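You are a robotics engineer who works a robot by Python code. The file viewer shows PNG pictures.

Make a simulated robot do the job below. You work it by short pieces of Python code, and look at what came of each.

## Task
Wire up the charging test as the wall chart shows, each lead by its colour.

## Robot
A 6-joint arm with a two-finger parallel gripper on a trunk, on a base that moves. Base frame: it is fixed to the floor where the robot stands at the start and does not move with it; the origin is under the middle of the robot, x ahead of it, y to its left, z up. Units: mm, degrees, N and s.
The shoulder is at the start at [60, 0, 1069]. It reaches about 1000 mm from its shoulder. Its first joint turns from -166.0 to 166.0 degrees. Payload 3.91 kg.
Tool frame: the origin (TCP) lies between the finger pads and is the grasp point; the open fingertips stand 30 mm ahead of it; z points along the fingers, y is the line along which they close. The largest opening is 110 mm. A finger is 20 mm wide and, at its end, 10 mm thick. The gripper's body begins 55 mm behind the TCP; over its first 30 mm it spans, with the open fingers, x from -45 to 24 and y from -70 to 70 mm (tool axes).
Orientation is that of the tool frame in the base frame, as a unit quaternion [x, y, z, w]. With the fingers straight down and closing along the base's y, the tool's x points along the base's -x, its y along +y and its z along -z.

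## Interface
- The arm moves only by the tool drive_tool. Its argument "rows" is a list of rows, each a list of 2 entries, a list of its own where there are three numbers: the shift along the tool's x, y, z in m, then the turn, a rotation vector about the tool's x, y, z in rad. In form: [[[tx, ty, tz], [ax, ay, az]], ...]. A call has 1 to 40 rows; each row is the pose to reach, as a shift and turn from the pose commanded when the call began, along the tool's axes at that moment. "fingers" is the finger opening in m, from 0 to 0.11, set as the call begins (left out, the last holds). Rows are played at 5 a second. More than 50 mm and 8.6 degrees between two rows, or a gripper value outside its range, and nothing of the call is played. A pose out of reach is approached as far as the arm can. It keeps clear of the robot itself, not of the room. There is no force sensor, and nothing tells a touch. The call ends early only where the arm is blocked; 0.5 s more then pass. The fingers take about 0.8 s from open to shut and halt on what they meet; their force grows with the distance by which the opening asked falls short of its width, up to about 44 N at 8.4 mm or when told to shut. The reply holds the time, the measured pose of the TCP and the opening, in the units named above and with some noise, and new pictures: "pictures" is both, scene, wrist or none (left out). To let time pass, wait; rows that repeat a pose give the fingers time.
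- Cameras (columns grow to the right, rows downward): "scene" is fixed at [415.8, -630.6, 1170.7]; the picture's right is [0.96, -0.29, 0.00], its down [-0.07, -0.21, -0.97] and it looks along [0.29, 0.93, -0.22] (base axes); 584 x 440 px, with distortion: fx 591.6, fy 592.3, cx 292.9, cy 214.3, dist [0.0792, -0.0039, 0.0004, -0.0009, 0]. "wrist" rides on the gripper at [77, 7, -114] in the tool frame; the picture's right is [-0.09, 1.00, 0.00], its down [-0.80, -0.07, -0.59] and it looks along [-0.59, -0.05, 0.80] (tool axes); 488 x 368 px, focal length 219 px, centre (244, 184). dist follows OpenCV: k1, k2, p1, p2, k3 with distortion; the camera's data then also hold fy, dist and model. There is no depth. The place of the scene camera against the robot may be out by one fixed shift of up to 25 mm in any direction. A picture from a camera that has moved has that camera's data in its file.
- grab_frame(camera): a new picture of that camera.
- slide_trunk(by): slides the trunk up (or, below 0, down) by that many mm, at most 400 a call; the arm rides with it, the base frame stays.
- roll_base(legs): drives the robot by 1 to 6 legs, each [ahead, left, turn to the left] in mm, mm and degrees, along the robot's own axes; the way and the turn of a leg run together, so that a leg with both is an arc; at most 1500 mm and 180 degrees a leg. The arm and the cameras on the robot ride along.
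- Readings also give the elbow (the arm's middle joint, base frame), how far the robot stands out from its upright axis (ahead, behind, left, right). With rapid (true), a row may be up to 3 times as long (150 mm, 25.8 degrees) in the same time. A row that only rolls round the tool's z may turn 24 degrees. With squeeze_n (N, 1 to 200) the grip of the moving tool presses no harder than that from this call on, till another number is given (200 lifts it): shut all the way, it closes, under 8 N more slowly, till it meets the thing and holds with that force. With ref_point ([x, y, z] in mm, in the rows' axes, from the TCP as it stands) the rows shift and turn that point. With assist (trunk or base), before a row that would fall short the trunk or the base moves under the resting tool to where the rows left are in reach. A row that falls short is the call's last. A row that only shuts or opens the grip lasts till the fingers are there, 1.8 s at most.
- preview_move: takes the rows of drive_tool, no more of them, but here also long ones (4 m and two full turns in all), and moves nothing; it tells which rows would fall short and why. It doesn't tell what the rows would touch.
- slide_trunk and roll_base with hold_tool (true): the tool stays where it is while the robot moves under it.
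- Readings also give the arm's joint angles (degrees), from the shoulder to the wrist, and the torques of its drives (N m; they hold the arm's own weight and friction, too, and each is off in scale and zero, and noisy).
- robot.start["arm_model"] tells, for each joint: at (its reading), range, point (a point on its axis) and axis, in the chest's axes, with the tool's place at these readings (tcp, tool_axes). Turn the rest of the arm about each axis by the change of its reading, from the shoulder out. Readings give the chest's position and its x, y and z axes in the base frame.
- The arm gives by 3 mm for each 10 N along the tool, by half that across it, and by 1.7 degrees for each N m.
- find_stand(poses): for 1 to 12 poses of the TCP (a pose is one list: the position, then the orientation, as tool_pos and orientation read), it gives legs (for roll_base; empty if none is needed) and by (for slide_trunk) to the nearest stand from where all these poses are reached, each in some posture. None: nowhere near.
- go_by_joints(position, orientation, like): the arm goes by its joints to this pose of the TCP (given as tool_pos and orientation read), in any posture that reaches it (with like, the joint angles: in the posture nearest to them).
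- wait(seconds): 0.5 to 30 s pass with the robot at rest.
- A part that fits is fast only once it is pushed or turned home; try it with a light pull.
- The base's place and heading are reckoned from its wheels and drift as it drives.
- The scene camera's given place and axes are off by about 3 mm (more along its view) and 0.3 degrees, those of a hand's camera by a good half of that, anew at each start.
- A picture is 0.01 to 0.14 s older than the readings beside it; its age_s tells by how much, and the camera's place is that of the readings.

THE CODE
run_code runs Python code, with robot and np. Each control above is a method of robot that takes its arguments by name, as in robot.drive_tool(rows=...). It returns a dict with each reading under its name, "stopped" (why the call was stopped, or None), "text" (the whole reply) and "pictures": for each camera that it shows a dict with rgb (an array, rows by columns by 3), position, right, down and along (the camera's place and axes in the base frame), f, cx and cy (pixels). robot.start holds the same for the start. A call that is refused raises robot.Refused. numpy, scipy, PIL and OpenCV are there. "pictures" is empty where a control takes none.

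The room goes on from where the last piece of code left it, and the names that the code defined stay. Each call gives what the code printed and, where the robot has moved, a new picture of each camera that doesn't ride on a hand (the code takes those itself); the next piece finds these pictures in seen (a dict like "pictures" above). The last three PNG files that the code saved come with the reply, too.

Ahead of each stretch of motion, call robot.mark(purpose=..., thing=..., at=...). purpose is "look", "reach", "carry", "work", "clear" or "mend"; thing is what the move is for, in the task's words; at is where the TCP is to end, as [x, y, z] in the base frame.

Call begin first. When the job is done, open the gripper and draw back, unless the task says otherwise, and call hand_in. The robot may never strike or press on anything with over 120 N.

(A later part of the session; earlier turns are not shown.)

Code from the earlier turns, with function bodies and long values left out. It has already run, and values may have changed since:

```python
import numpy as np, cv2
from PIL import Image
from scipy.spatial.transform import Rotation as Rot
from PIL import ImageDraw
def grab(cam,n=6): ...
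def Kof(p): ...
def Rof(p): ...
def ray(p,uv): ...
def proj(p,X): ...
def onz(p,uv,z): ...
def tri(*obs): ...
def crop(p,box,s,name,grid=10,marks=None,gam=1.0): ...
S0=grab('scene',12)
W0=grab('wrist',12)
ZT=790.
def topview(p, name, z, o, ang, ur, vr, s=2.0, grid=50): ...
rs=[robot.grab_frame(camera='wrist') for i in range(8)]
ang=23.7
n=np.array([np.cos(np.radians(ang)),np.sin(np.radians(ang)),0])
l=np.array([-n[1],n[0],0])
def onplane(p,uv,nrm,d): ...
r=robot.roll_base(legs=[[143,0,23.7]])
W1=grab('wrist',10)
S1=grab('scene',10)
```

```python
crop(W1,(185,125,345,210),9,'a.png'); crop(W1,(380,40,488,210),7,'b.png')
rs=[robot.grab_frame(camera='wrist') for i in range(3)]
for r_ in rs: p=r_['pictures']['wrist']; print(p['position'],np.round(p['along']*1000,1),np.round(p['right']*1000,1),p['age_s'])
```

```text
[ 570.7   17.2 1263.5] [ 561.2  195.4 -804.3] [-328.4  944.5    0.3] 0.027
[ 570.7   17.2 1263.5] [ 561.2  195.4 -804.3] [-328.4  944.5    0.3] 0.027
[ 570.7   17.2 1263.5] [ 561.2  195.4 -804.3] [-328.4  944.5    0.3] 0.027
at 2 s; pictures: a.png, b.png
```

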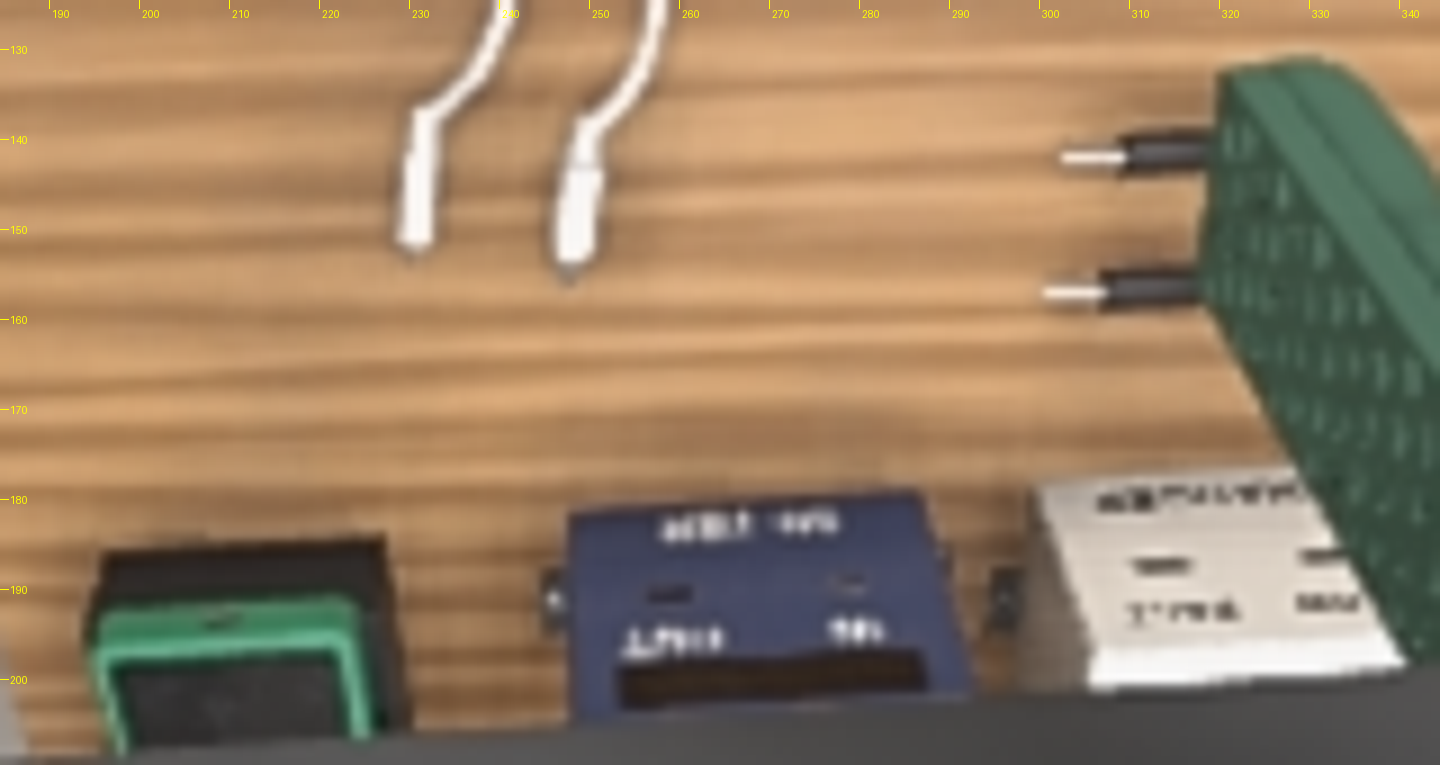

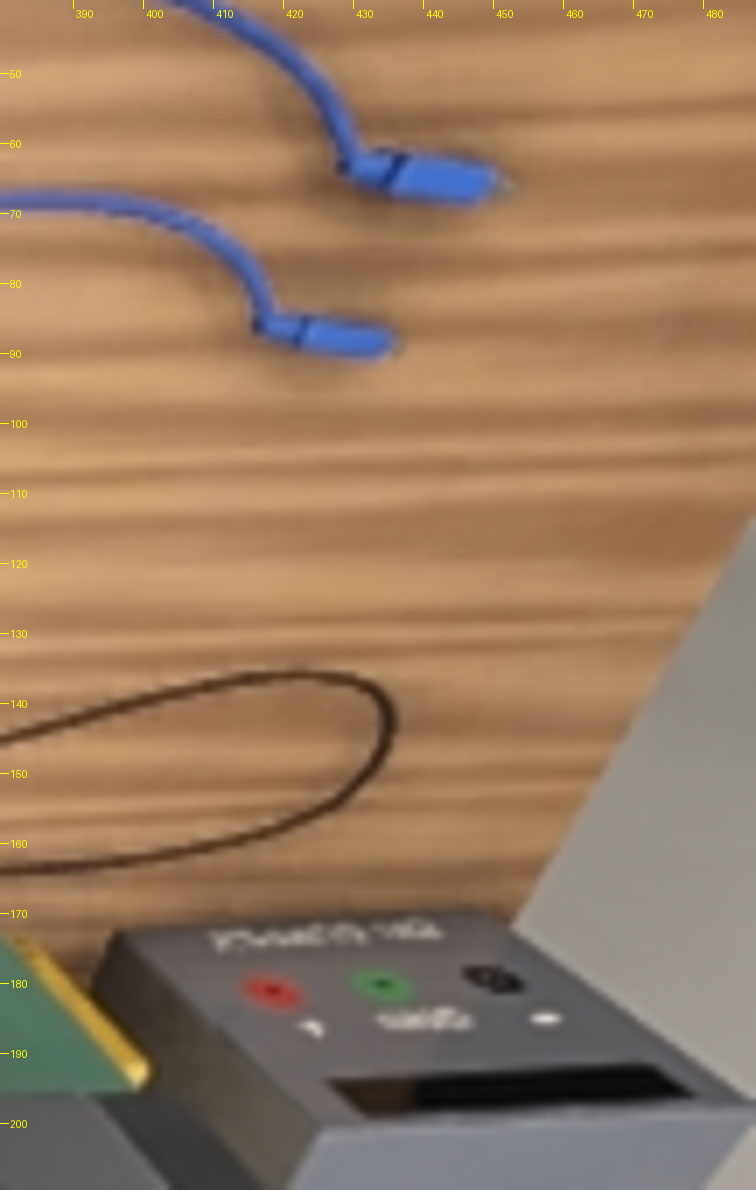

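```python
from scipy.optimize import least_squares
obs={'S':{'dc-':(256.3,235.3),'gnd':(266.4,238.5),'dc+':(277.1,242),'b+':(304.3,250.6),'b-':(318.2,255.2),'slow':(347.7,264.4),'fast':(365.7,270.4),'in':(403.6,282.7),'out':(428,290.3),'ph':(499.5,313.5),
 'k2':(334,310),'k1':(351.3,304.2),'r1':(296.5,336.2),'r2':(320.5,330.4),'chTR':(377.3,255.5),'chBR':(377,297.5),'chTL':(338.5,243.5),'chBL':(338,283.5),'meBL':(391.3,303),'meBR':(441.5,321.3),'phBL':(474.5,332),'phBR':(528,351.3),'dcTR':(286.3,212),'dcBR':(286,265)},
'W0':{'k2':(414.5,173.3),'k1':(415.5,184.5),'fast':(438.2,206.6),'slow':(457.8,200.5),'chTR':(436.4,218.8),'chTL':(481.3,206.5),'chBR':(417,200),'chBL':(456,187),'r1':(395.8,144.5),'r2':(393.7,159)},
'W1':{'k2':(302.3,142),'k1':(300.4,157),'fast':(313.6,187.3),'in':(278.8,189.4),'out':(259,190.6),'ph':(209.2,193.5),'dc+':(418.5,181),'gnd':(434.2,180.1),'dc-':(450,179.3),'chTR':(305.8,196.6),'chBR':(299.3,178.3),'meBL':(286.6,178.9),'meBR':(247.5,181.7),'phBL':(227.4,184),'phBR':(195.7,185.7),'dcTR':(425.5,200.8),'dcBR':(396,172.5),'r1':(290.2,92.7),'r2':(285.3,112.5)}}
views={'S':S0,'W0':W0,'W1':W1}
def shifted(p,dt,dr):
    q=dict(p); R=Rot.from_rotvec(dr).as_matrix(); q['position']=p['position']+dt
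    for k in('right','down','along'): q[k]=R@p[k]
    return q
names=[k for k in obs['S'] if sum(k in o for o in obs.values())>1]
X0=np.array([tri(*[(views[v],o[k]) for v,o in obs.items() if k in o])[0] for k in names])
def cams(x): return {'S':shifted(S0,x[:3],np.radians(x[3:6])),'W0':shifted(W0,np.r_[x[6:8],0],np.radians([0,0,x[8]])),'W1':W1}
def res(x):
    c=cams(x); X=x[9:].reshape(-1,3); e=[x[:3]/14,x[3:6]/.3,x[6:8]/3,x[8:9]/.4]
    for v,o in obs.items():
        for k,uv in o.items():
            if k in names: e.append((proj(c[v],X[names.index(k)])-uv)/.4)
    return np.concatenate(e)
sol=least_squares(res,np.r_[np.zeros(9),X0.ravel()]); print(sol.x[:9],np.sqrt(np.mean(sol.fun**2)))
for k,X in zip(names,sol.x[9:].reshape(-1,3)): print(k,X,round(X@n,1),round(X@l,1))
SC=cams(sol.x)['S']
```

```text
[-11.67   1.38  -1.17   0.05   0.01  -0.14   1.05  -0.65  -0.04] 0.279360320132123
dc- [693.6  577.75 838.92] 867.3 250.2
gnd [707.34 543.35 839.59] 866.1 213.2
dc+ [721.61 510.14 839.58] 865.8 177.1
slow [801.87 322.45 840.9 ] 863.8 -27.1
fast [819.74 282.71 840.37] 864.2 -70.6
in [853.33 205.84 840.37] 864.1 -154.5
out [872.71 161.27 840.82] 863.9 -203.1
ph [921.52  47.97 841.09] 863.1 -326.5
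k2 [735.05 215.83 802.34] 759.8 -97.8
k1 [771.45 230.58 802.7 ] 799.1 -98.9
r1 [647.92 142.64 800.69] 650.6 -129.8
r2 [687.65 150.19 801.15] 690.0 -138.9
chTR [829.67 259.09 873.58] 863.8 -96.2
chBR [832.08 260.22 796.95] 866.5 -96.2
chTL [793.39 347.17 874.4 ] 866.0 -1.0
chBL [793.42 346.62 797.28] 865.8 -1.5
meBL [844.5  229.99 796.76] 865.7 -128.8
meBR [884.97 136.85 797.16] 865.3 -230.4
phBL [911.53  89.03 796.35] 870.4 -284.9
phBR [943.4   10.81 797.75] 868.2 -369.3
dcTR [734.09 485.87 907.57] 867.5 149.8
dcBR [733.99 485.38 796.28] 867.2 149.4
at 2 s; pictures: none, as the robot has not moved
```

```python
from scipy.interpolate import PchipInterpolator, CubicSpline
kz=np.array([0,0,1.]); TB=np.array([n,l,kz]).T   # bench axes (n,l,z) -> base
ZT=796.5
def B(v): return TB@np.array(v,float)
def T(X): return np.array(X,float)@TB
def Rt(yaw,pitch,roll=0):
    # yaw: plug direction from n; pitch: fingers lean forward; roll about the plug's axis
    R0=np.array([[-1,0,0],[0,1,0],[0,0,-1.]])
    return TB@Rot.from_euler('ZXY',[yaw,roll,-pitch],degrees=True).as_matrix()@R0
def angs(R):
    e=Rot.from_matrix(TB.T@R@np.diag([-1,1,-1.])).as_euler('ZXY',degrees=True); return np.array([e[0],-e[2],e[1]])
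G=np.array([0,0,27.])
def meas(r): return np.array(r['tool_pos'],float),Rot.from_quat(r['orientation']).as_matrix()
def state(p,R): return np.r_[T(p+R@G),angs(R)]
def pose(s): R=Rt(*s[3:6]); return B(s[:3])-R@G,R
CMD=meas(r); LAST=r; LOG=[]
def cur(): return state(*CMD)
def plan(wps,v=200.,w=36.,nmin=2):
    S=np.array([cur()]+[np.array(x,float) for x in wps])
    d=[max(np.linalg.norm(b[:3]-a[:3])/v,np.linalg.norm(b[3:]-a[3:])/w,1e-3) for a,b in zip(S[:-1],S[1:])]
    t=np.r_[0,np.cumsum(d)]; f=PchipInterpolator(t,S,axis=0)
    N=max(nmin,int(np.ceil(t[-1]*5*1.2)))
    while True:
        u=np.linspace(0,1,401); sp=np.minimum(1,np.minimum(u,1-u)/.2+.12); c=np.r_[0,np.cumsum((sp[1:]+sp[:-1])/2)]; c/=c[-1]
        st=f(np.interp(np.arange(N+1)/N,u,c)*t[-1]); P=[pose(s) for s in st]
        if all(np.linalg.norm(b[0]-a[0])<48 and Rot.from_matrix(a[1].T@b[1]).magnitude()<np.radians(8.3) for a,b in zip(P[:-1],P[1:])): return P[1:]
        N+=1
def torows(P):
    p0,R0=CMD
    return [[(R0.T@(p-p0)/1000).tolist(),Rot.from_matrix(R0.T@R).as_rotvec().tolist()] for p,R in P]
def play(P,quiet=False,**kw):
    global CMD,LAST
    if 'fingers' in kw: kw['fingers']=kw['fingers']/1000
    r=robot.drive_tool(rows=torows(P),**kw); CMD=P[-1]; LAST=r
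    m=state(*meas(r)); LOG.append((cur(),m,r))
    if not quiet or r['stopped']: print('t',r['time_s'],'cmd',cur(),'meas-cmd',m-cur(),'w',r['width'],'stop',r['stopped'])
    return r
def go(wps,v=200.,w=36.,nmin=2,hold=0,**kw):
    P=plan(wps,v,w,nmin); return play(P+[P[-1]]*hold,**kw)
def mark(purpose,thing,s): robot.mark(purpose=purpose,thing=thing,at=np.round(pose(np.array(s,float))[0],1).tolist())
print(cur())
tgt=[797,-58,ZT+70,-90,12,0]
P=plan([[760,-100,ZT+170,-65,8,0],tgt]); print(len(P)); print(robot.preview_move(rows=torows(P))['text'])
```

```text
[ 605.97 -217.85 1121.8     0.54   -0.06    0.25]
16
every row is in reach
at 2 s; pictures: scene
```

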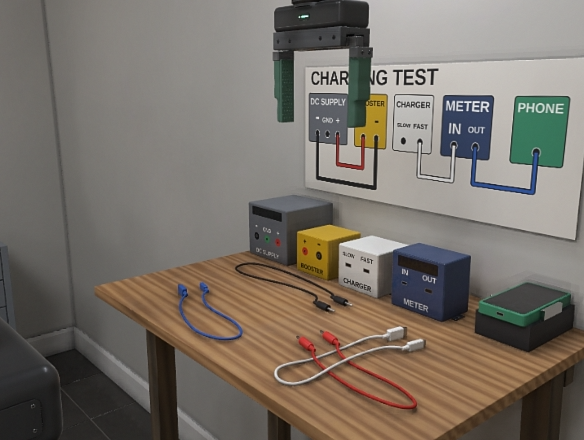

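```python
mark('reach','black lead, first plug',tgt)
r=play(P,fingers=36); print(r['text'])
V={}
def shot(name,ns=6):
    V[name]=dict(w=grab('wrist',8),s=grab('scene',ns),cmd=CMD,meas=meas(LAST),width=LAST['width'],r=LAST)
    p=V[name]['w']; pm,Rm=meas(LAST); print('cam in meas tool',Rm.T@(p['position']-pm),'in cmd tool',CMD[1].T@(p['position']-CMD[0]))
    return V[name]['w'],V[name]['s']
w,s=shot('k1a'); crop(w,(0,0,488,260),3,'a.png',grid=20)
```

```text
t 6.4 cmd [797.  -58.  866.5 -90.   12.    0. ] meas-cmd [-1.59 -1.82 -0.98  0.09  0.26 -0.09] w 35.9 stop None
time_s: 6.4
tool_pos: [750.1, 270.2, 891.9]
orientation: [0.543, 0.833, -0.059, 0.089]
width: 35.9
joint angles: [-7.2, 57.1, 0.0, 71.9, -15.1, 53.7, 106.9]
joint torques: [0.69, -22.58, 0.99, -7.76, -0.99, 0.07, 0.02]
elbow: [478.4, 229.0, 1346.0]
joints allow a turn about the tool's z of: [60.0, -280.0]
trunk travel left (down, up): [-484.0, 56.0]
robot x, y, heading: [137.2, 29.8, 24.2]
stands out: [714.0, 280.0, 280.0, 280.0]
chest position: [139.3, 30.6, 1069.4]
chest axes: [[0.9119, 0.4105, -0.0017], [-0.4105, 0.9119, -0.0002], [0.0015, 0.0009, 1.0]]
cam in meas tool [  77.47    7.85 -114.27] in cmd tool [  76.54    6.29 -112.56]
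at 6 s; pictures: scene, a.png
```

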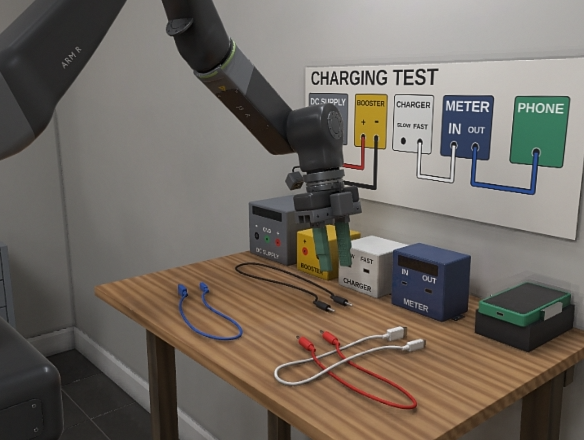

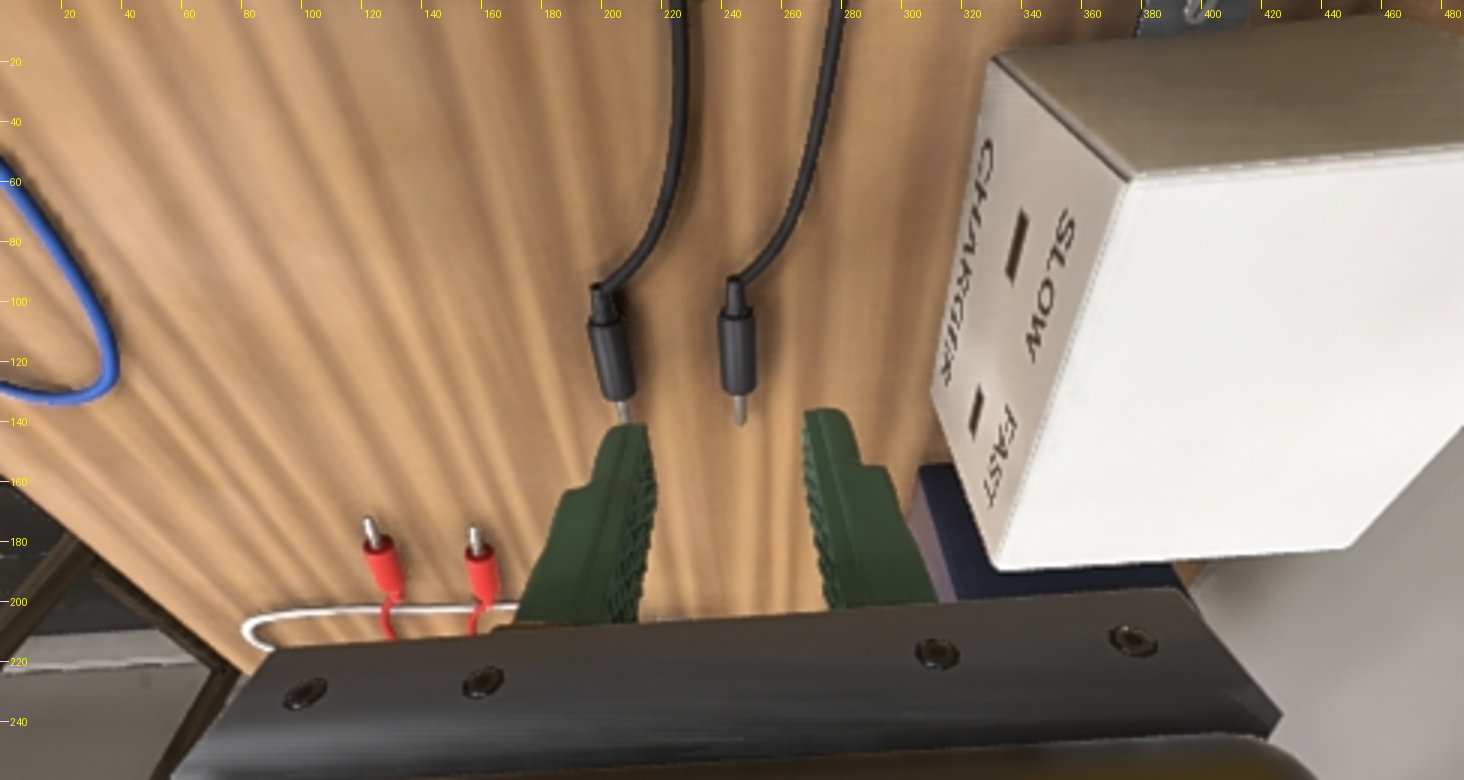

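```python
crop(w,(180,80,300,180),11,'a.png',gam=.7); crop(w,(295,5,400,200),7,'b.png'); crop(s,(285,160,385,315),8,'c.png',gam=.8)
```

```text
at 6 s; pictures: a.png, b.png, c.png
```

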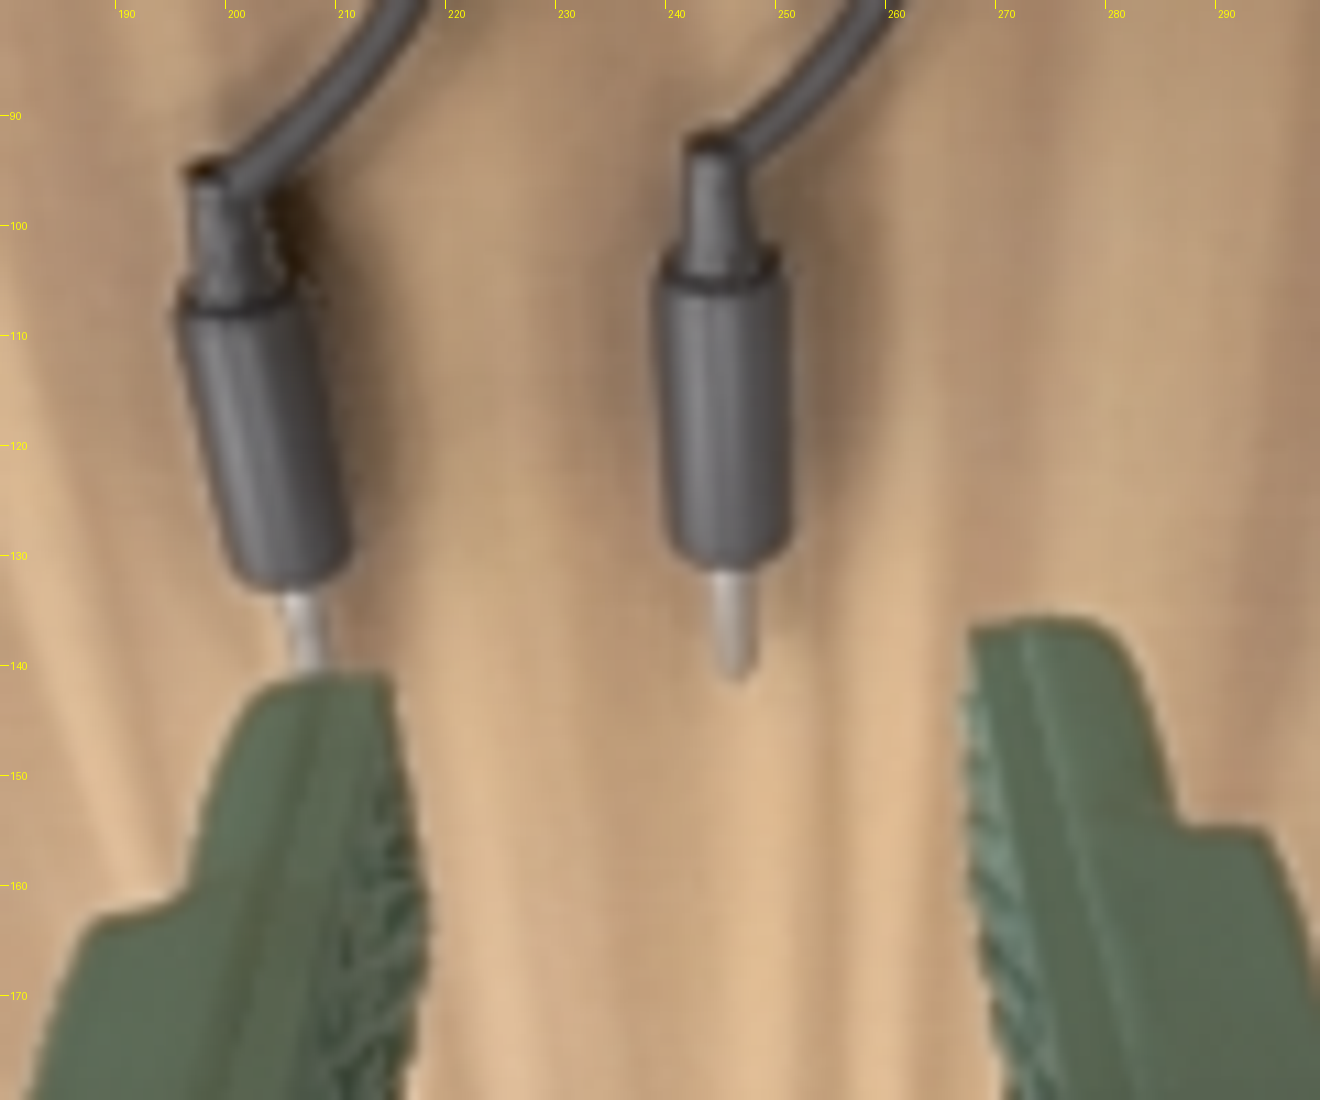

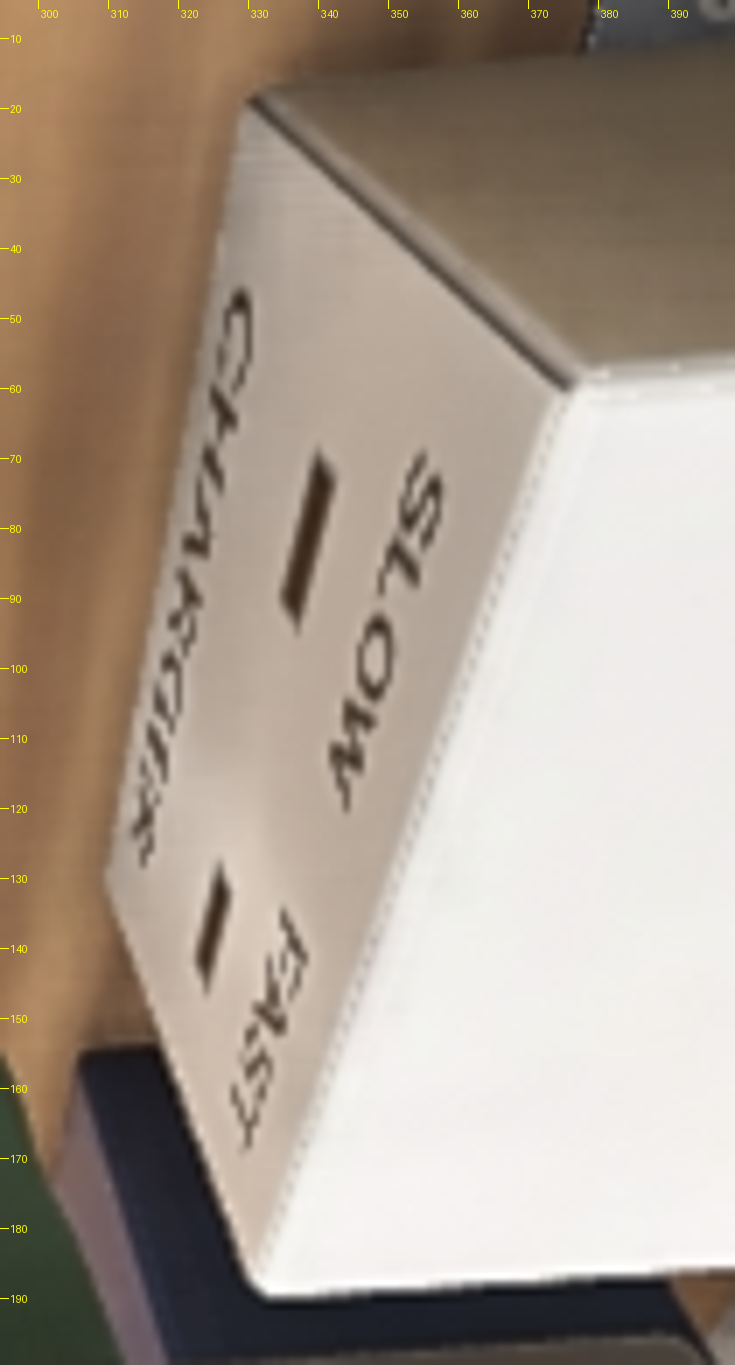

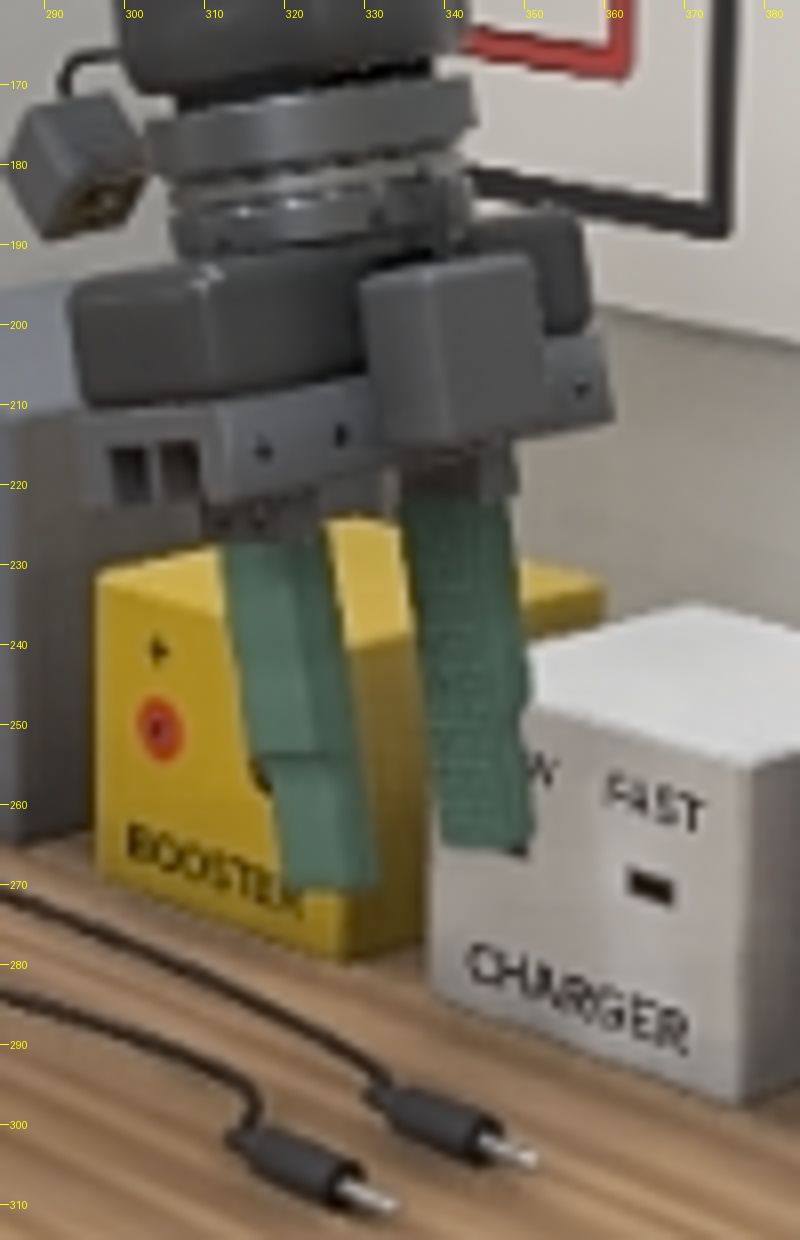

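```python
def camtool(p,pm,Rm): return Rm.T@(p['position']-pm), Rm.T@Rof(p).T
cs=[camtool(W0,*meas(robot.start)),camtool(W1,*meas(r_base:=dict(tool_pos=[642.5,44.0,1148.8],orientation=[-0.21,0.978,0.002,-0.001]))),camtool(w,*meas(LAST))]
for c in cs: print(c[0],np.round(c[1].T,4).tolist())
RC=Rot.from_matrix([c[1] for c in cs]).mean().as_matrix(); PC=np.array([77,7,-114.])
def toolof(p):
    R=Rof(p).T@RC.T; return p['position']-R@PC,R
print(state(*toolof(w)),state(*meas(LAST)))
ct=dict(position=PC,right=RC[:,0],down=RC[:,1],along=RC[:,2],f=219.,cx=244.,cy=184.)
print(proj(ct,[[10,18,30],[10,-18,30],[-10,18,30],[-10,-18,30],[10,55,30],[10,-55,30],[-10,55,30],[-10,-55,30]]))
crop(W1,(135,120,195,190),12,'a.png');crop(W1,(300,115,360,185),12,'b.png')
```

```text
[  76.8     5.17 -115.91] [[-0.0877, 0.9961, -0.0025], [-0.801, -0.072, -0.5944], [-0.5922, -0.0501, 0.8042]]
[  76.6     5.53 -114.59] [[-0.0883, 0.9961, 0.0039], [-0.8005, -0.0687, -0.5954], [-0.5928, -0.0557, 0.8034]]
[  77.47    7.85 -114.27] [[-0.0885, 0.9961, 0.0011], [-0.8011, -0.0705, -0.5944], [-0.592, -0.0535, 0.8042]]
[796.21 -59.25 865.63 -89.93  12.23  -0.1 ] [795.41 -59.82 865.52 -89.91  12.26  -0.09]
[[268.02 137.67]
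 [217.63 141.78]
 [268.63 162.  ]
 [221.78 165.55]
 [321.11 133.35]
 [167.11 145.89]
 [317.91 158.28]
 [174.72 169.1 ]]
at 6 s; pictures: a.png, b.png
```

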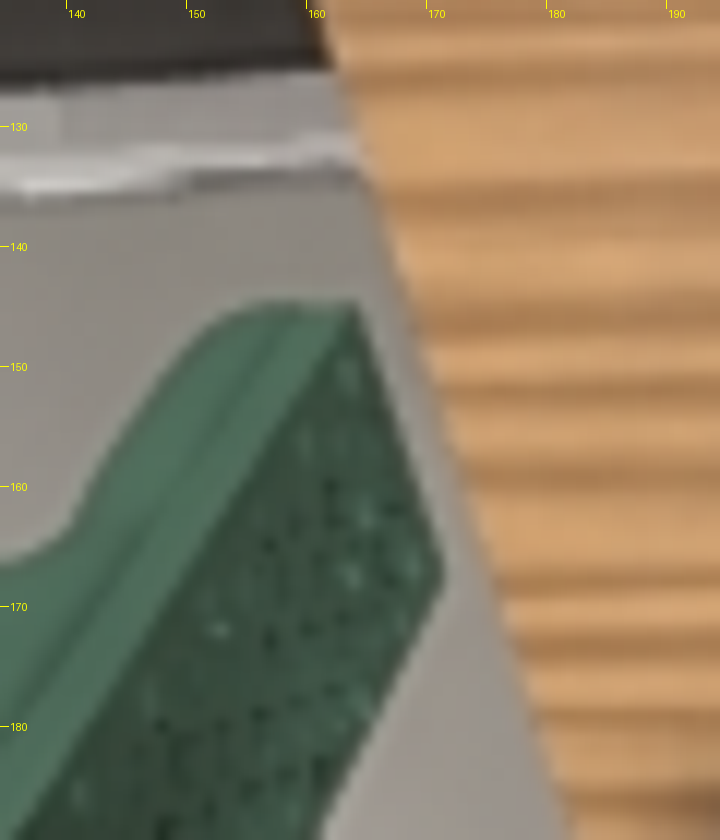

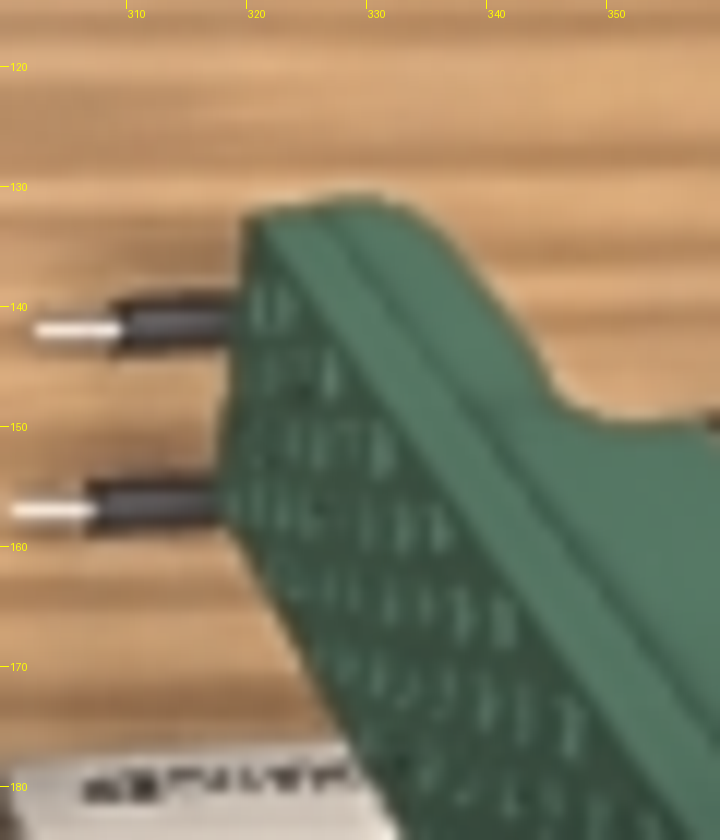

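```python
views['k1a']=V['k1a']['w']
obs['k1a']={'k1':(246.4,141.0),'fast':(325.0,137.1),'slow':(338.6,82.2),'chTL':(376,59.5),'chBL':(329.6,17.8),'chBR':(309.4,130.5),'chTR':(331,190),'meBL':(305.8,155)}
fing=[((10,55.1,30),(319.8,132.3)),((-10,55.1,30),(317.5,156.8)),((10,-55.1,30),(164.2,144.4)),((-10,-55.1,30),(171.6,167.3)),((10,18,30),(267.6,136.6)),((10,-18,30),(214.9,140.7))]
SIG={}  # per feature pixel sigma
def he(p,h):
    R=Rof(p).T; q=dict(p); q['position']=p['position']+R@h[:3]; R2=R@Rot.from_rotvec(np.radians(h[3:6])).as_matrix()
    q['right'],q['down'],q['along']=R2.T; return q
def fproj(p,X):
    c=(np.atleast_2d(X)-p['position'])@np.array([p['right'],p['down'],p['along']]).T; x=c[:,:2]/c[:,2:]
    if 'dist' in p:
        k1,k2,p1,p2,_=p['dist']; r2=(x**2).sum(1,keepdims=True); a,b=x[:,:1],x[:,1:]
        x=x*(1+k1*r2+k2*r2**2)+np.c_[2*p1*a*b+p2*(r2+2*a*a),p1*(r2+2*b*b)+2*p2*a*b]
    return x*[p['f'],p.get('fy',p['f'])]+[p['cx'],p['cy']]
def ortho(p):
    q=dict(p); q['right'],q['down'],q['along']=Rof(p); return q
def BA(sp=.5,sr=.1,show=True):
    global SC,HE,PT,CT,CAM,COV
    wv=[v for v in obs if v!='S']; names=sorted({k for o in obs.values() for k in o if sum(k in q for q in obs.values())>1})
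    X0=np.array([PT[k] if k in PT else tri(*[(views[v],o[k]) for v,o in obs.items() if k in o])[0] for k in names])
    nv=len(wv); So=ortho(S0)
    def cams(x):
        c={'S':shifted(So,x[:3],np.radians(x[3:6]))}
        for i,v in enumerate(wv):
            d=x[16+6*i:22+6*i]; q=shifted(he(views[v],x[6:12]),d[:3],np.radians(d[3:]))
            if v=='W0': q=shifted(q,np.r_[x[12:14],0],np.radians([0,0,x[14]]))
            c[v]=q
        return c
    idx={v:([names.index(k) for k in o if k in names],np.array([o[k] for k in o if k in names]),np.array([(.8 if k[-2:] in('TL','TR','BL','BR') else SIG.get(k,.3)) for k in o if k in names])) for v,o in obs.items()}
    FP=np.array([f[0] for f in fing],float); FU=np.array([f[1] for f in fing])
    def res(x):
        c=cams(x); X=x[16+6*nv:].reshape(-1,3)
        e=[x[:3]/14,x[3:6]/.3,x[6:9]/1.5,x[9:12]/.17,x[12:14]/3,x[14:15]/.4,x[15:16]/1.5,(x[16:16+6*nv].reshape(-1,6)/([sp]*3+[sr]*3)).ravel()]
        e.append(((fproj(he(ct,x[6:12]),FP+np.sign(FP)*[0,x[15],0])-FU)/.5).ravel())
        for v,(ii,uv,sg) in idx.items(): e.append(((fproj(c[v],X[ii])-uv)/sg[:,None]).ravel())
        return np.concatenate(e)
    sol=least_squares(res,np.r_[np.zeros(16+6*nv),X0.ravel()]); x=sol.x
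    COV=np.sqrt(np.diag(np.linalg.inv(sol.jac.T@sol.jac)))
    CAM=cams(x); SC=CAM['S']; HE=x[6:12]; CT=he(ct,HE); PT=dict(zip(names,x[16+6*nv:].reshape(-1,3)))
    print('scene',x[:6],'HE',HE,'+-',COV[6:12],'gap',x[15],'rms',np.sqrt(np.mean(sol.fun**2)))
    if show:
        for i,v in enumerate(wv): print(v,T(x[16+6*i:19+6*i]),T(x[19+6*i:22+6*i]),'maxres',np.abs(fproj(CAM[v],np.array([PT[names[j]] for j in idx[v][0]]))-idx[v][1]).max().round(2))
        for i,k in enumerate(names): print(k,T(PT[k]),COV[16+6*nv+3*i:19+6*nv+3*i])
PT={}; BA()
w=CAM['k1a']; zc=T(PT['k1'])[2]
for k,uv in {'tip':(246.4,141),'front L':(240.3,127.5),'front R':(251.6,127),'rear L':(238.8,103.5),'rear R':(251,102.5),'end':(244.4,91.5)}.items(): print(k,T(onz(w,uv,zc)))
```

```text
scene [-9.49  3.99  0.02  0.18  0.11  0.03] HE [ 0.7   0.86 -0.43 -0.06  0.23 -0.07] +- [0.4  0.4  0.92 0.12 0.12 0.11] gap 0.8336876042909569 rms 0.3644961498125853
W0 [ 0.   -0.02  0.04] [ 0.01 -0.02 -0.  ] maxres 0.77
W1 [-0.07  0.17  0.03] [0.05 0.03 0.03] maxres 0.54
k1a [ 0.08 -0.17 -0.07] [-0.03 -0.02  0.02] maxres 0.54
chBL [864.04   1.78 800.89] [1.11 0.88 2.06]
chBR [864.05 -92.91 800.35] [1.18 1.12 1.72]
chTL [864.34   1.79 878.04] [1.24 0.8  1.69]
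chTR [863.69 -93.62 877.87] [1.15 1.1  1.33]
dc+ [863.5  178.89 843.89] [1.46 3.13 2.34]
dc- [864.76 251.76 843.46] [1.58 4.06 2.71]
dcBR [865.09 151.61 800.58] [2.32 5.2  3.54]
dcTR [865.12 151.39 911.64] [2.31 5.27 3.14]
fast [863.05 -67.77 844.1 ] [0.94 0.84 1.33]
gnd [863.66 214.88 844.02] [1.52 3.56 2.51]
in [ 863.23 -151.26  843.53] [1.31 1.38 1.65]
k1 [798.49 -95.52 805.74] [0.72 0.95 1.34]
k2 [759.04 -95.   805.89] [0.97 1.22 1.66]
meBL [ 864.22 -125.76  800.28] [1.25 1.28 1.73]
meBR [ 864.9  -226.68  800.1 ] [2.33 2.71 2.56]
out [ 863.3  -199.68  843.79] [1.38 1.33 1.69]
ph [ 863.06 -322.6   843.59] [1.63 1.31 1.86]
phBL [ 870.26 -280.93  799.07] [2.41 2.56 2.56]
phBR [ 868.42 -365.11  800.14] [2.51 2.34 2.57]
r1 [ 650.26 -127.29  804.17] [0.83 1.1  1.77]
r2 [ 689.6  -136.16  804.58] [0.87 1.11 1.71]
slow [863.29 -23.65 844.23] [0.96 0.77 1.47]
tip [798.4  -95.34 805.74]
front L [793.66 -78.49 805.74]
front R [804.68 -78.95 805.74]
rear L [794.68 -53.46 805.74]
rear R [805.55 -53.5  805.74]
end [800.51 -43.02 805.74]
at 6 s; pictures: none, as the robot has not moved
```

```python
ZT=800.
OFF=np.array([-1,-1.3,-.9,0.05,.2,-.1])  # actual minus commanded
tgt=np.array([799.7,-63.5,807.5,-92.3,12,0])-OFF
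mark('reach','black lead, first plug',tgt)
r=go([tgt+[0,0,25,0,0,0],tgt],v=90)
def shot(name,ns=6):
    V[name]=dict(w=grab('wrist',8),s=grab('scene',ns),cmd=CMD,meas=meas(LAST),width=LAST['width'],r=LAST)
    p=V[name]['w']; views[name]=p; st=state(*toolof(p)); V[name]['st']=st
    print('camera says',st,'minus cmd',st-cur())
    return he(p,HE),{**SC,'rgb':V[name]['s']['rgb']}
w,s=shot('k1b'); crop(w,(150,40,450,230),5,'a.png',gam=.8,marks=proj(w,[PT[k] for k in('k1','k2','fast','slow','chTL','chBL','chBR')]))
crop(s,(290,230,390,320),10,'b.png',gam=.8)
```

```text
t 7.6 cmd [800.7  -62.2  808.4  -92.35  11.8    0.1 ] meas-cmd [-0.17 -2.85 -1.    0.36  0.33 -0.2 ] w 35.9 stop None
camera says [800.27 -63.43 809.17 -92.    12.08  -0.19] minus cmd [-0.43 -1.23  0.77  0.35  0.28 -0.29]
at 8 s; pictures: scene, a.png, b.png
```

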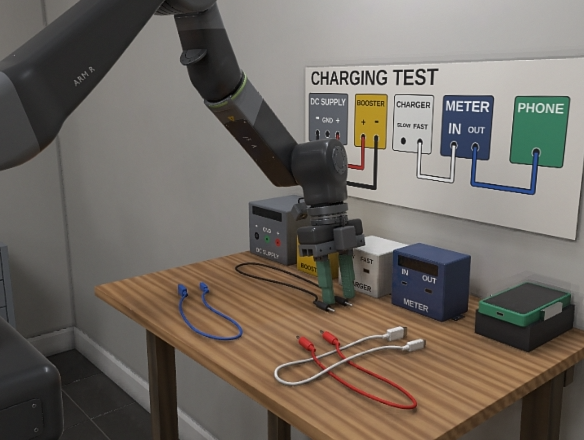

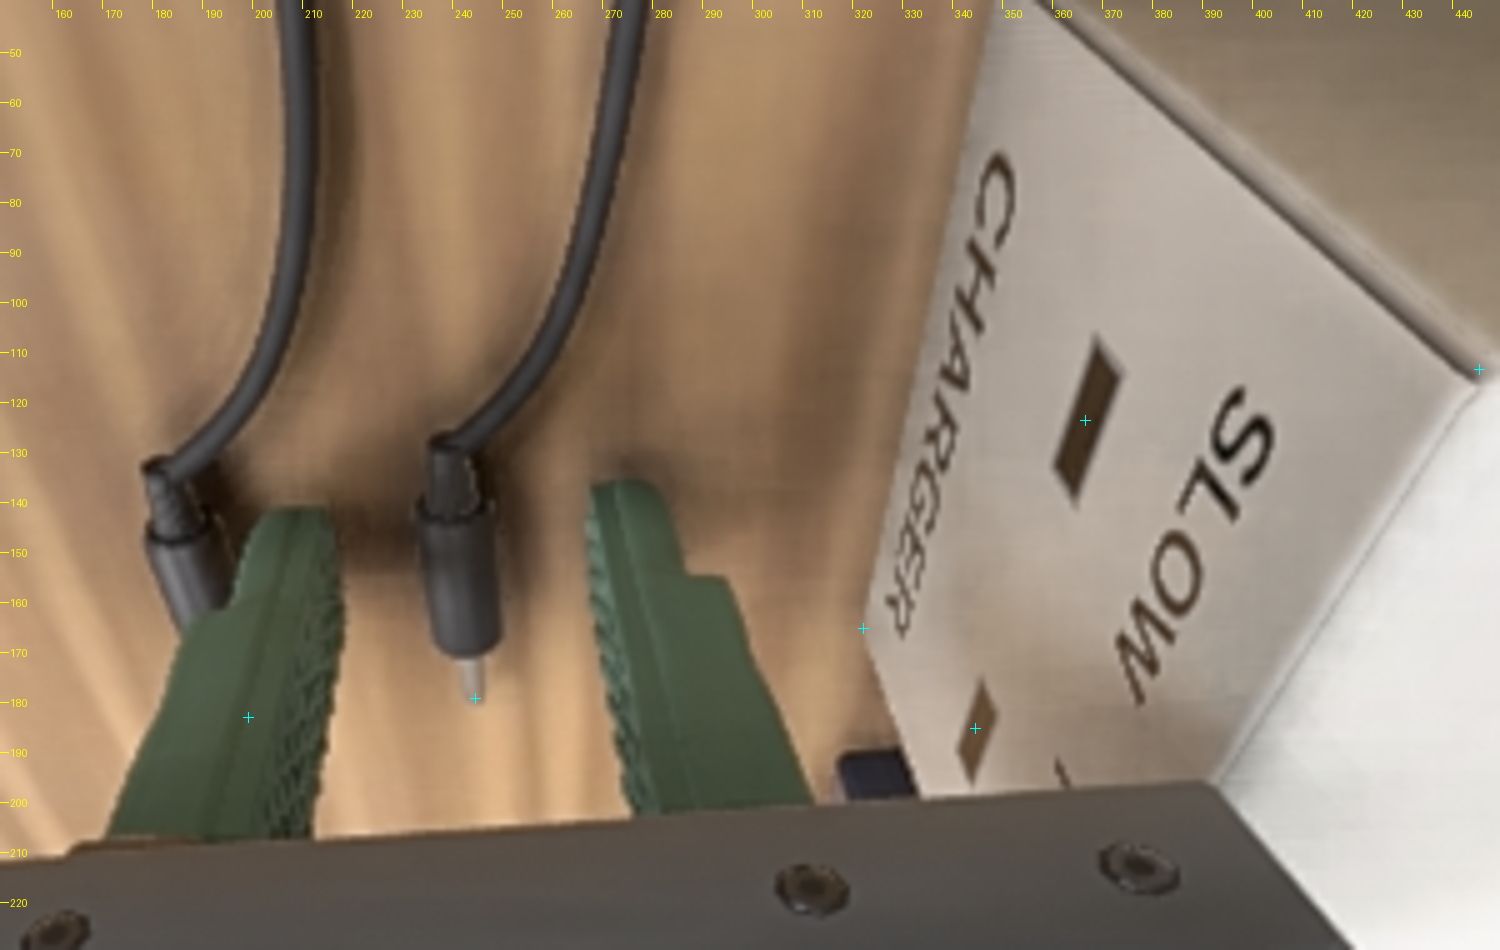

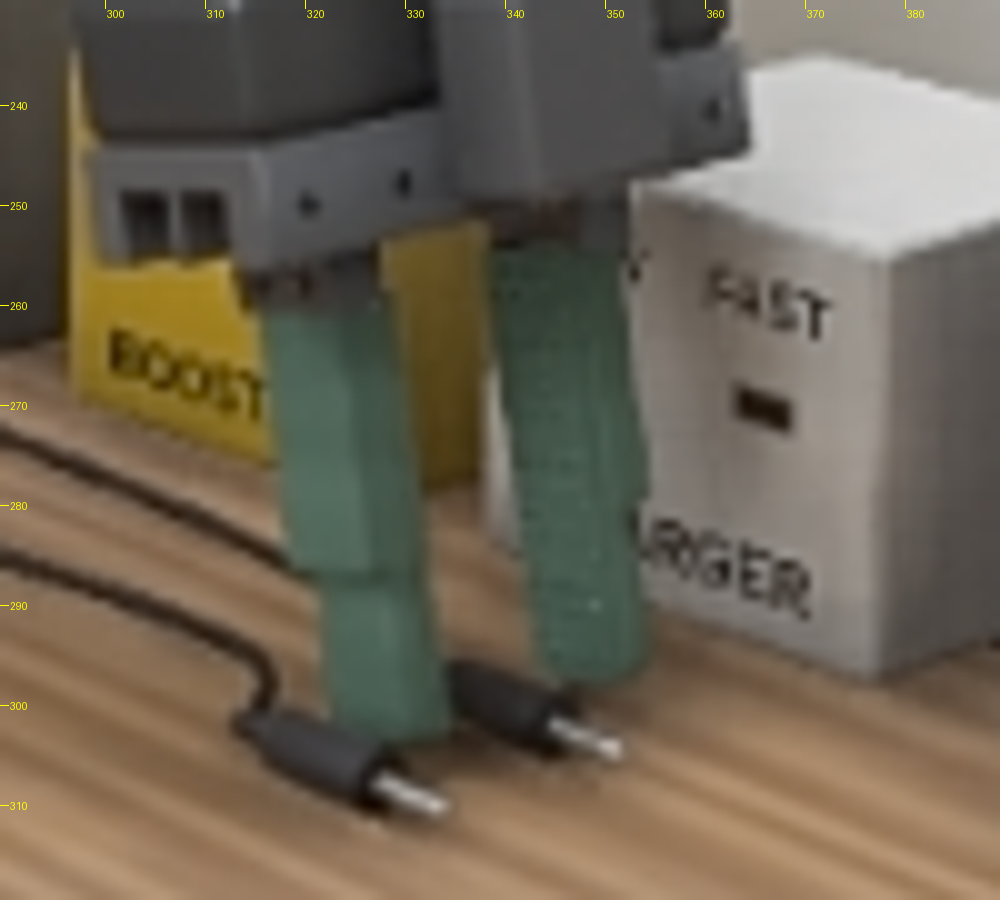

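```python
def blob(p,uv,rad,dark=True,ch=None,mask=None):
    # intensity-weighted centre of a dark blob near uv
    a=p['rgb']; g=a.mean(2) if ch is None else a@np.array(ch)
    rx,ry=(rad,rad) if np.isscalar(rad) else rad
    u,v=np.round(uv).astype(int); sub=g[v-ry:v+ry+1,u-rx:u+rx+1]
    if not dark: sub=-sub
    bg=np.median(np.r_[sub[0],sub[-1],sub[:,0],sub[:,-1]]); lo=np.percentile(sub,2)
    wt=np.clip(((bg-sub)/(bg-lo)-.25)/.5,0,1); yy,xx=np.mgrid[v-ry:v+ry+1,u-rx:u+rx+1]
    from scipy import ndimage as ni
    lab,_=ni.label(wt>0); big=np.argmax(ni.sum(wt,lab,range(1,lab.max()+1)))+1; wt=wt*(lab==big)
    return np.array([(wt*xx).sum(),(wt*yy).sum()])/wt.sum()
print(blob(w,(367,123),(10,20)),blob(w,(345,185),(7,12)),blob(views['k1a'],(338,82),(7,15)),blob(views['k1a'],(325,137),(5,11)))
print([blob(S0,obs['S'][k],5) for k in('fast','slow','ph')])
crop(w,(220,115,290,195),12,'a.png',gam=.7);crop(w,(315,95,395,205),10,'b.png',gam=1)
```

```text
[366.88 123.54] [345.04 185.69] [338.51  81.41] [324.92 136.96]
[array([365.82, 270.45]), array([347.83, 264.62]), array([499.44, 313.5 ])]
at 8 s; pictures: a.png, b.png
```

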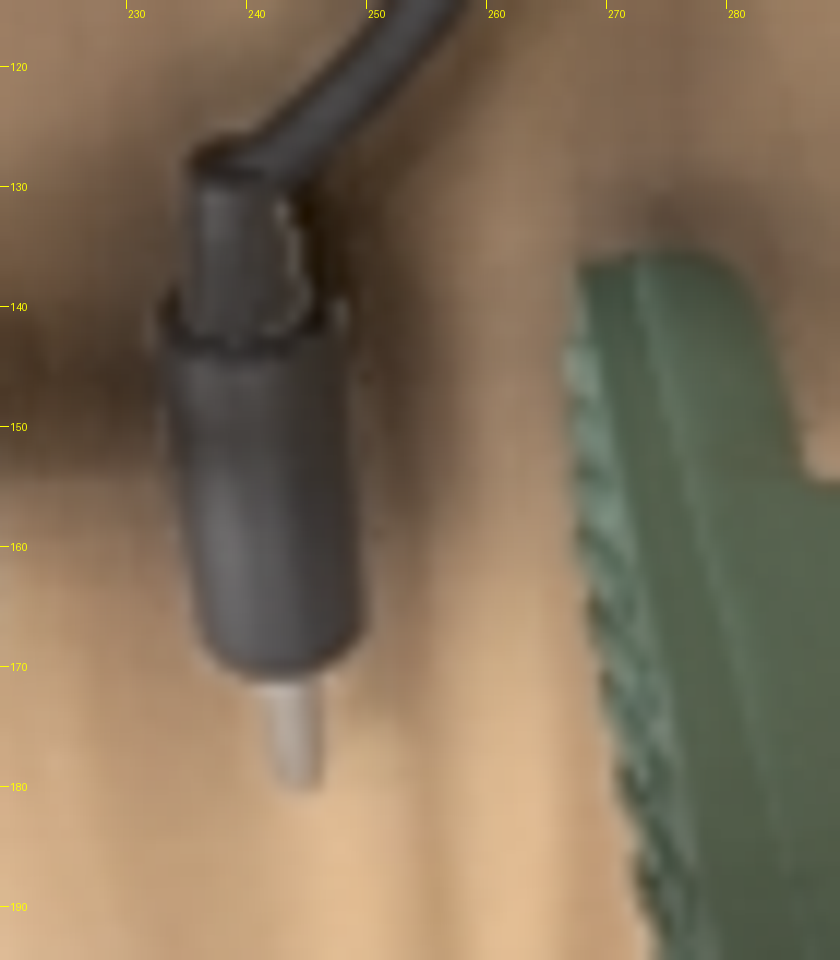

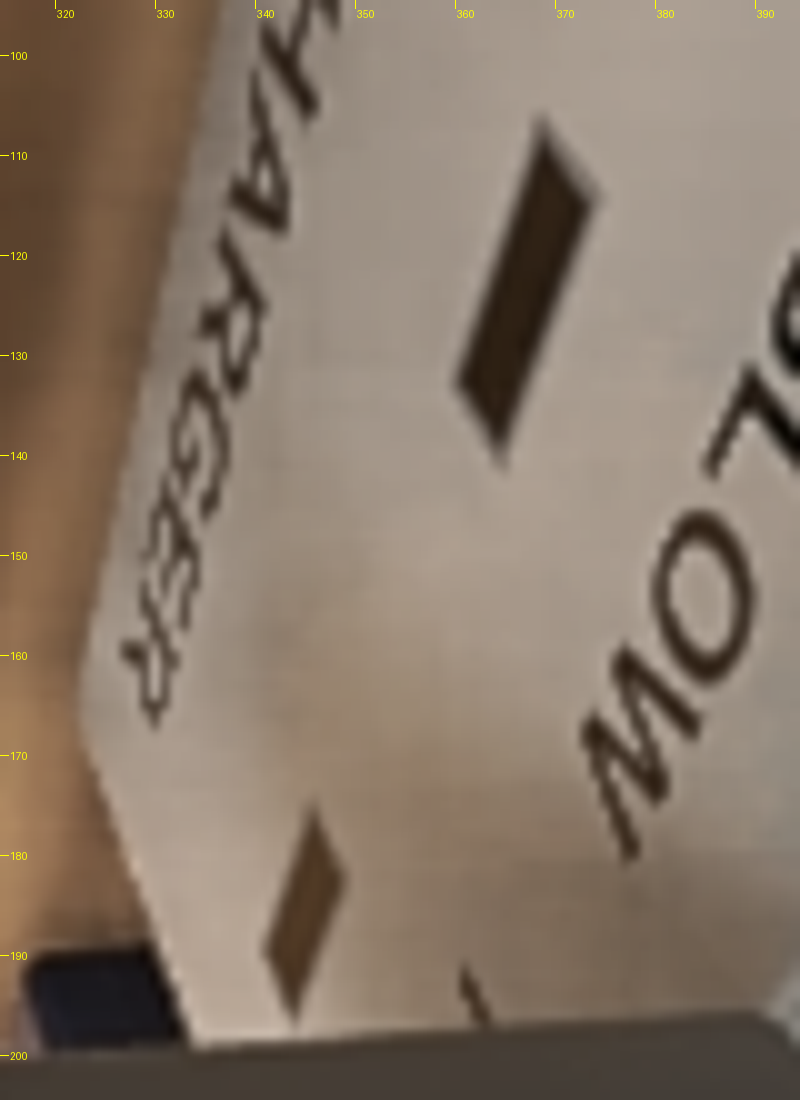

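```python
def camfrom(pR,rgb=None):
    p,R=pR; M=R@RC; return dict(position=p+R@PC,right=M[:,0],down=M[:,1],along=M[:,2],f=219.,cx=244.,cy=184.,rgb=rgb)
OFF=np.array([-.7,-1.7,-.5,.2,.26,-.15])
def fused(name,usecmd=True):
    d=V[name]; L=[d['st'],state(*d['meas'])]+([state(*d['cmd'])+OFF] if usecmd else [])
    d['fs']=np.mean(L,0); views[name]=camfrom(pose(d['fs']),d['w']['rgb']); return views[name]
V['k1a']['st']=state(*toolof(V['k1a']['w'])); fused('k1a'); fused('k1b')
obs['S'].update(fast=(365.8,270.45),slow=(347.8,264.6))
obs['k1a'].update(slow=(338.45,81.9),fast=(324.9,137.1),k1e=(244.4,92.4))
obs['k1b']={'k1':(244.2,180.0),'slow':(366.8,124.2),'fast':(345.0,185.9),'chBR':(322,166.8),'chTL':(446,115),'meBL':(316.4,190),'k1e':(239,127.4)}
SIG.update(k1=.5,k2=.5,r1=.6,r2=.6,k1e=.5)
BA()
def toolpose(c):  # tool pose from a solved camera
    Rc=np.array([c['right'],c['down'],c['along']]).T; Rk=np.array([CT['right'],CT['down'],CT['along']]).T
    R=Rc@Rk.T; return c['position']-R@CT['position'],R
for v in('k1a','k1b'): print(state(*toolpose(CAM[v])),state(*V[v]['cmd']))
```

```text
scene [-9.58  4.43  0.34  0.16  0.1   0.02] HE [ 0.81  0.91 -0.54 -0.05  0.19 -0.07] +- [0.39 0.38 0.92 0.12 0.12 0.11] gap 0.8656565909017364 rms 0.33817845915392786
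W0 [ 0.01 -0.01  0.03] [ 0.   -0.01 -0.  ] maxres 0.81
W1 [-0.09  0.11  0.02] [0.03 0.03 0.03] maxres 0.57
k1a [ 0.14 -0.32 -0.12] [-0.03 -0.02 -0.  ] maxres 0.86
k1b [-0.05  0.21  0.07] [-0.    0.    0.01] maxres 0.48
chBL [863.83   1.36 800.93] [1.02 0.79 1.81]
chBR [863.56 -93.52 800.88] [0.97 1.   1.4 ]
chTL [864.14   1.27 877.94] [1.1  0.7  1.21]
chTR [863.5  -94.   877.95] [1.05 1.06 1.17]
dc+ [863.02 177.98 844.05] [1.43 3.16 2.21]
dc- [864.26 250.72 843.59] [1.55 4.11 2.61]
dcBR [864.6  150.71 800.8 ] [2.3  5.19 3.43]
dcTR [864.66 150.58 911.73] [2.29 5.3  3.08]
fast [862.93 -68.21 844.04] [0.8  0.79 1.07]
gnd [863.17 213.91 844.16] [1.49 3.6  2.4 ]
in [ 862.76 -151.73  843.83] [1.26 1.37 1.5 ]
k1 [798.14 -95.91 805.88] [0.6  0.95 1.15]
k1e [800.31 -45.96 802.43] [0.82 2.04 3.53]
k2 [758.68 -95.51 806.18] [1.19 1.63 1.8 ]
meBL [ 863.64 -126.04  800.02] [1.04 1.16 1.41]
meBR [ 864.38 -227.11  800.49] [2.32 2.69 2.48]
out [ 862.81 -200.1   844.11] [1.35 1.31 1.56]
ph [ 862.54 -322.91  843.99] [1.65 1.25 1.78]
phBL [ 869.72 -281.32  799.5 ] [2.42 2.53 2.49]
phBR [ 867.85 -365.42  800.62] [2.55 2.29 2.53]
r1 [ 650.02 -127.72  804.48] [1.08 1.53 2.02]
r2 [ 689.31 -136.59  804.9 ] [1.16 1.59 1.98]
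slow [863.12 -24.05 844.01] [0.84 0.7  1.2 ]
[796.16 -59.97 865.64 -89.88  12.28  -0.09] [797.  -58.  866.5 -90.   12.    0. ]
[800.23 -63.92 808.23 -92.04  12.09  -0.11] [800.7  -62.2  808.4  -92.35  11.8    0.1 ]
at 8 s; pictures: none, as the robot has not moved
```

```python
tgt=cur()+[-.8,0,-1.8,0,0,0]
go([tgt],nmin=1,fingers=22)
r=play([CMD],fingers=0)
w,s=shot('k1c'); crop(w,(200,110,300,210),10,'a.png',gam=.7)
crop(s,(310,270,370,320),14,'b.png',gam=.8)
print(r['joint torques'])
```

```text
t 8.3 cmd [799.9  -62.2  806.6  -92.35  11.8    0.1 ] meas-cmd [-0.69 -1.26  0.36  0.28 -0.15 -0.09] w 21.9 stop None
t 9.1 cmd [799.9  -62.2  806.6  -92.35  11.8    0.1 ] meas-cmd [-0.48 -1.91  0.8   0.26  0.27  0.33] w 9.8 stop None
camera says [799.68 -63.42 808.66 -92.06  12.06   0.41] minus cmd [-0.22 -1.22  2.06  0.29  0.26  0.31]
[0.75, -23.36, 1.03, -7.28, -0.89, 0.04, 0.04]
at 9 s; pictures: scene, a.png, b.png
```

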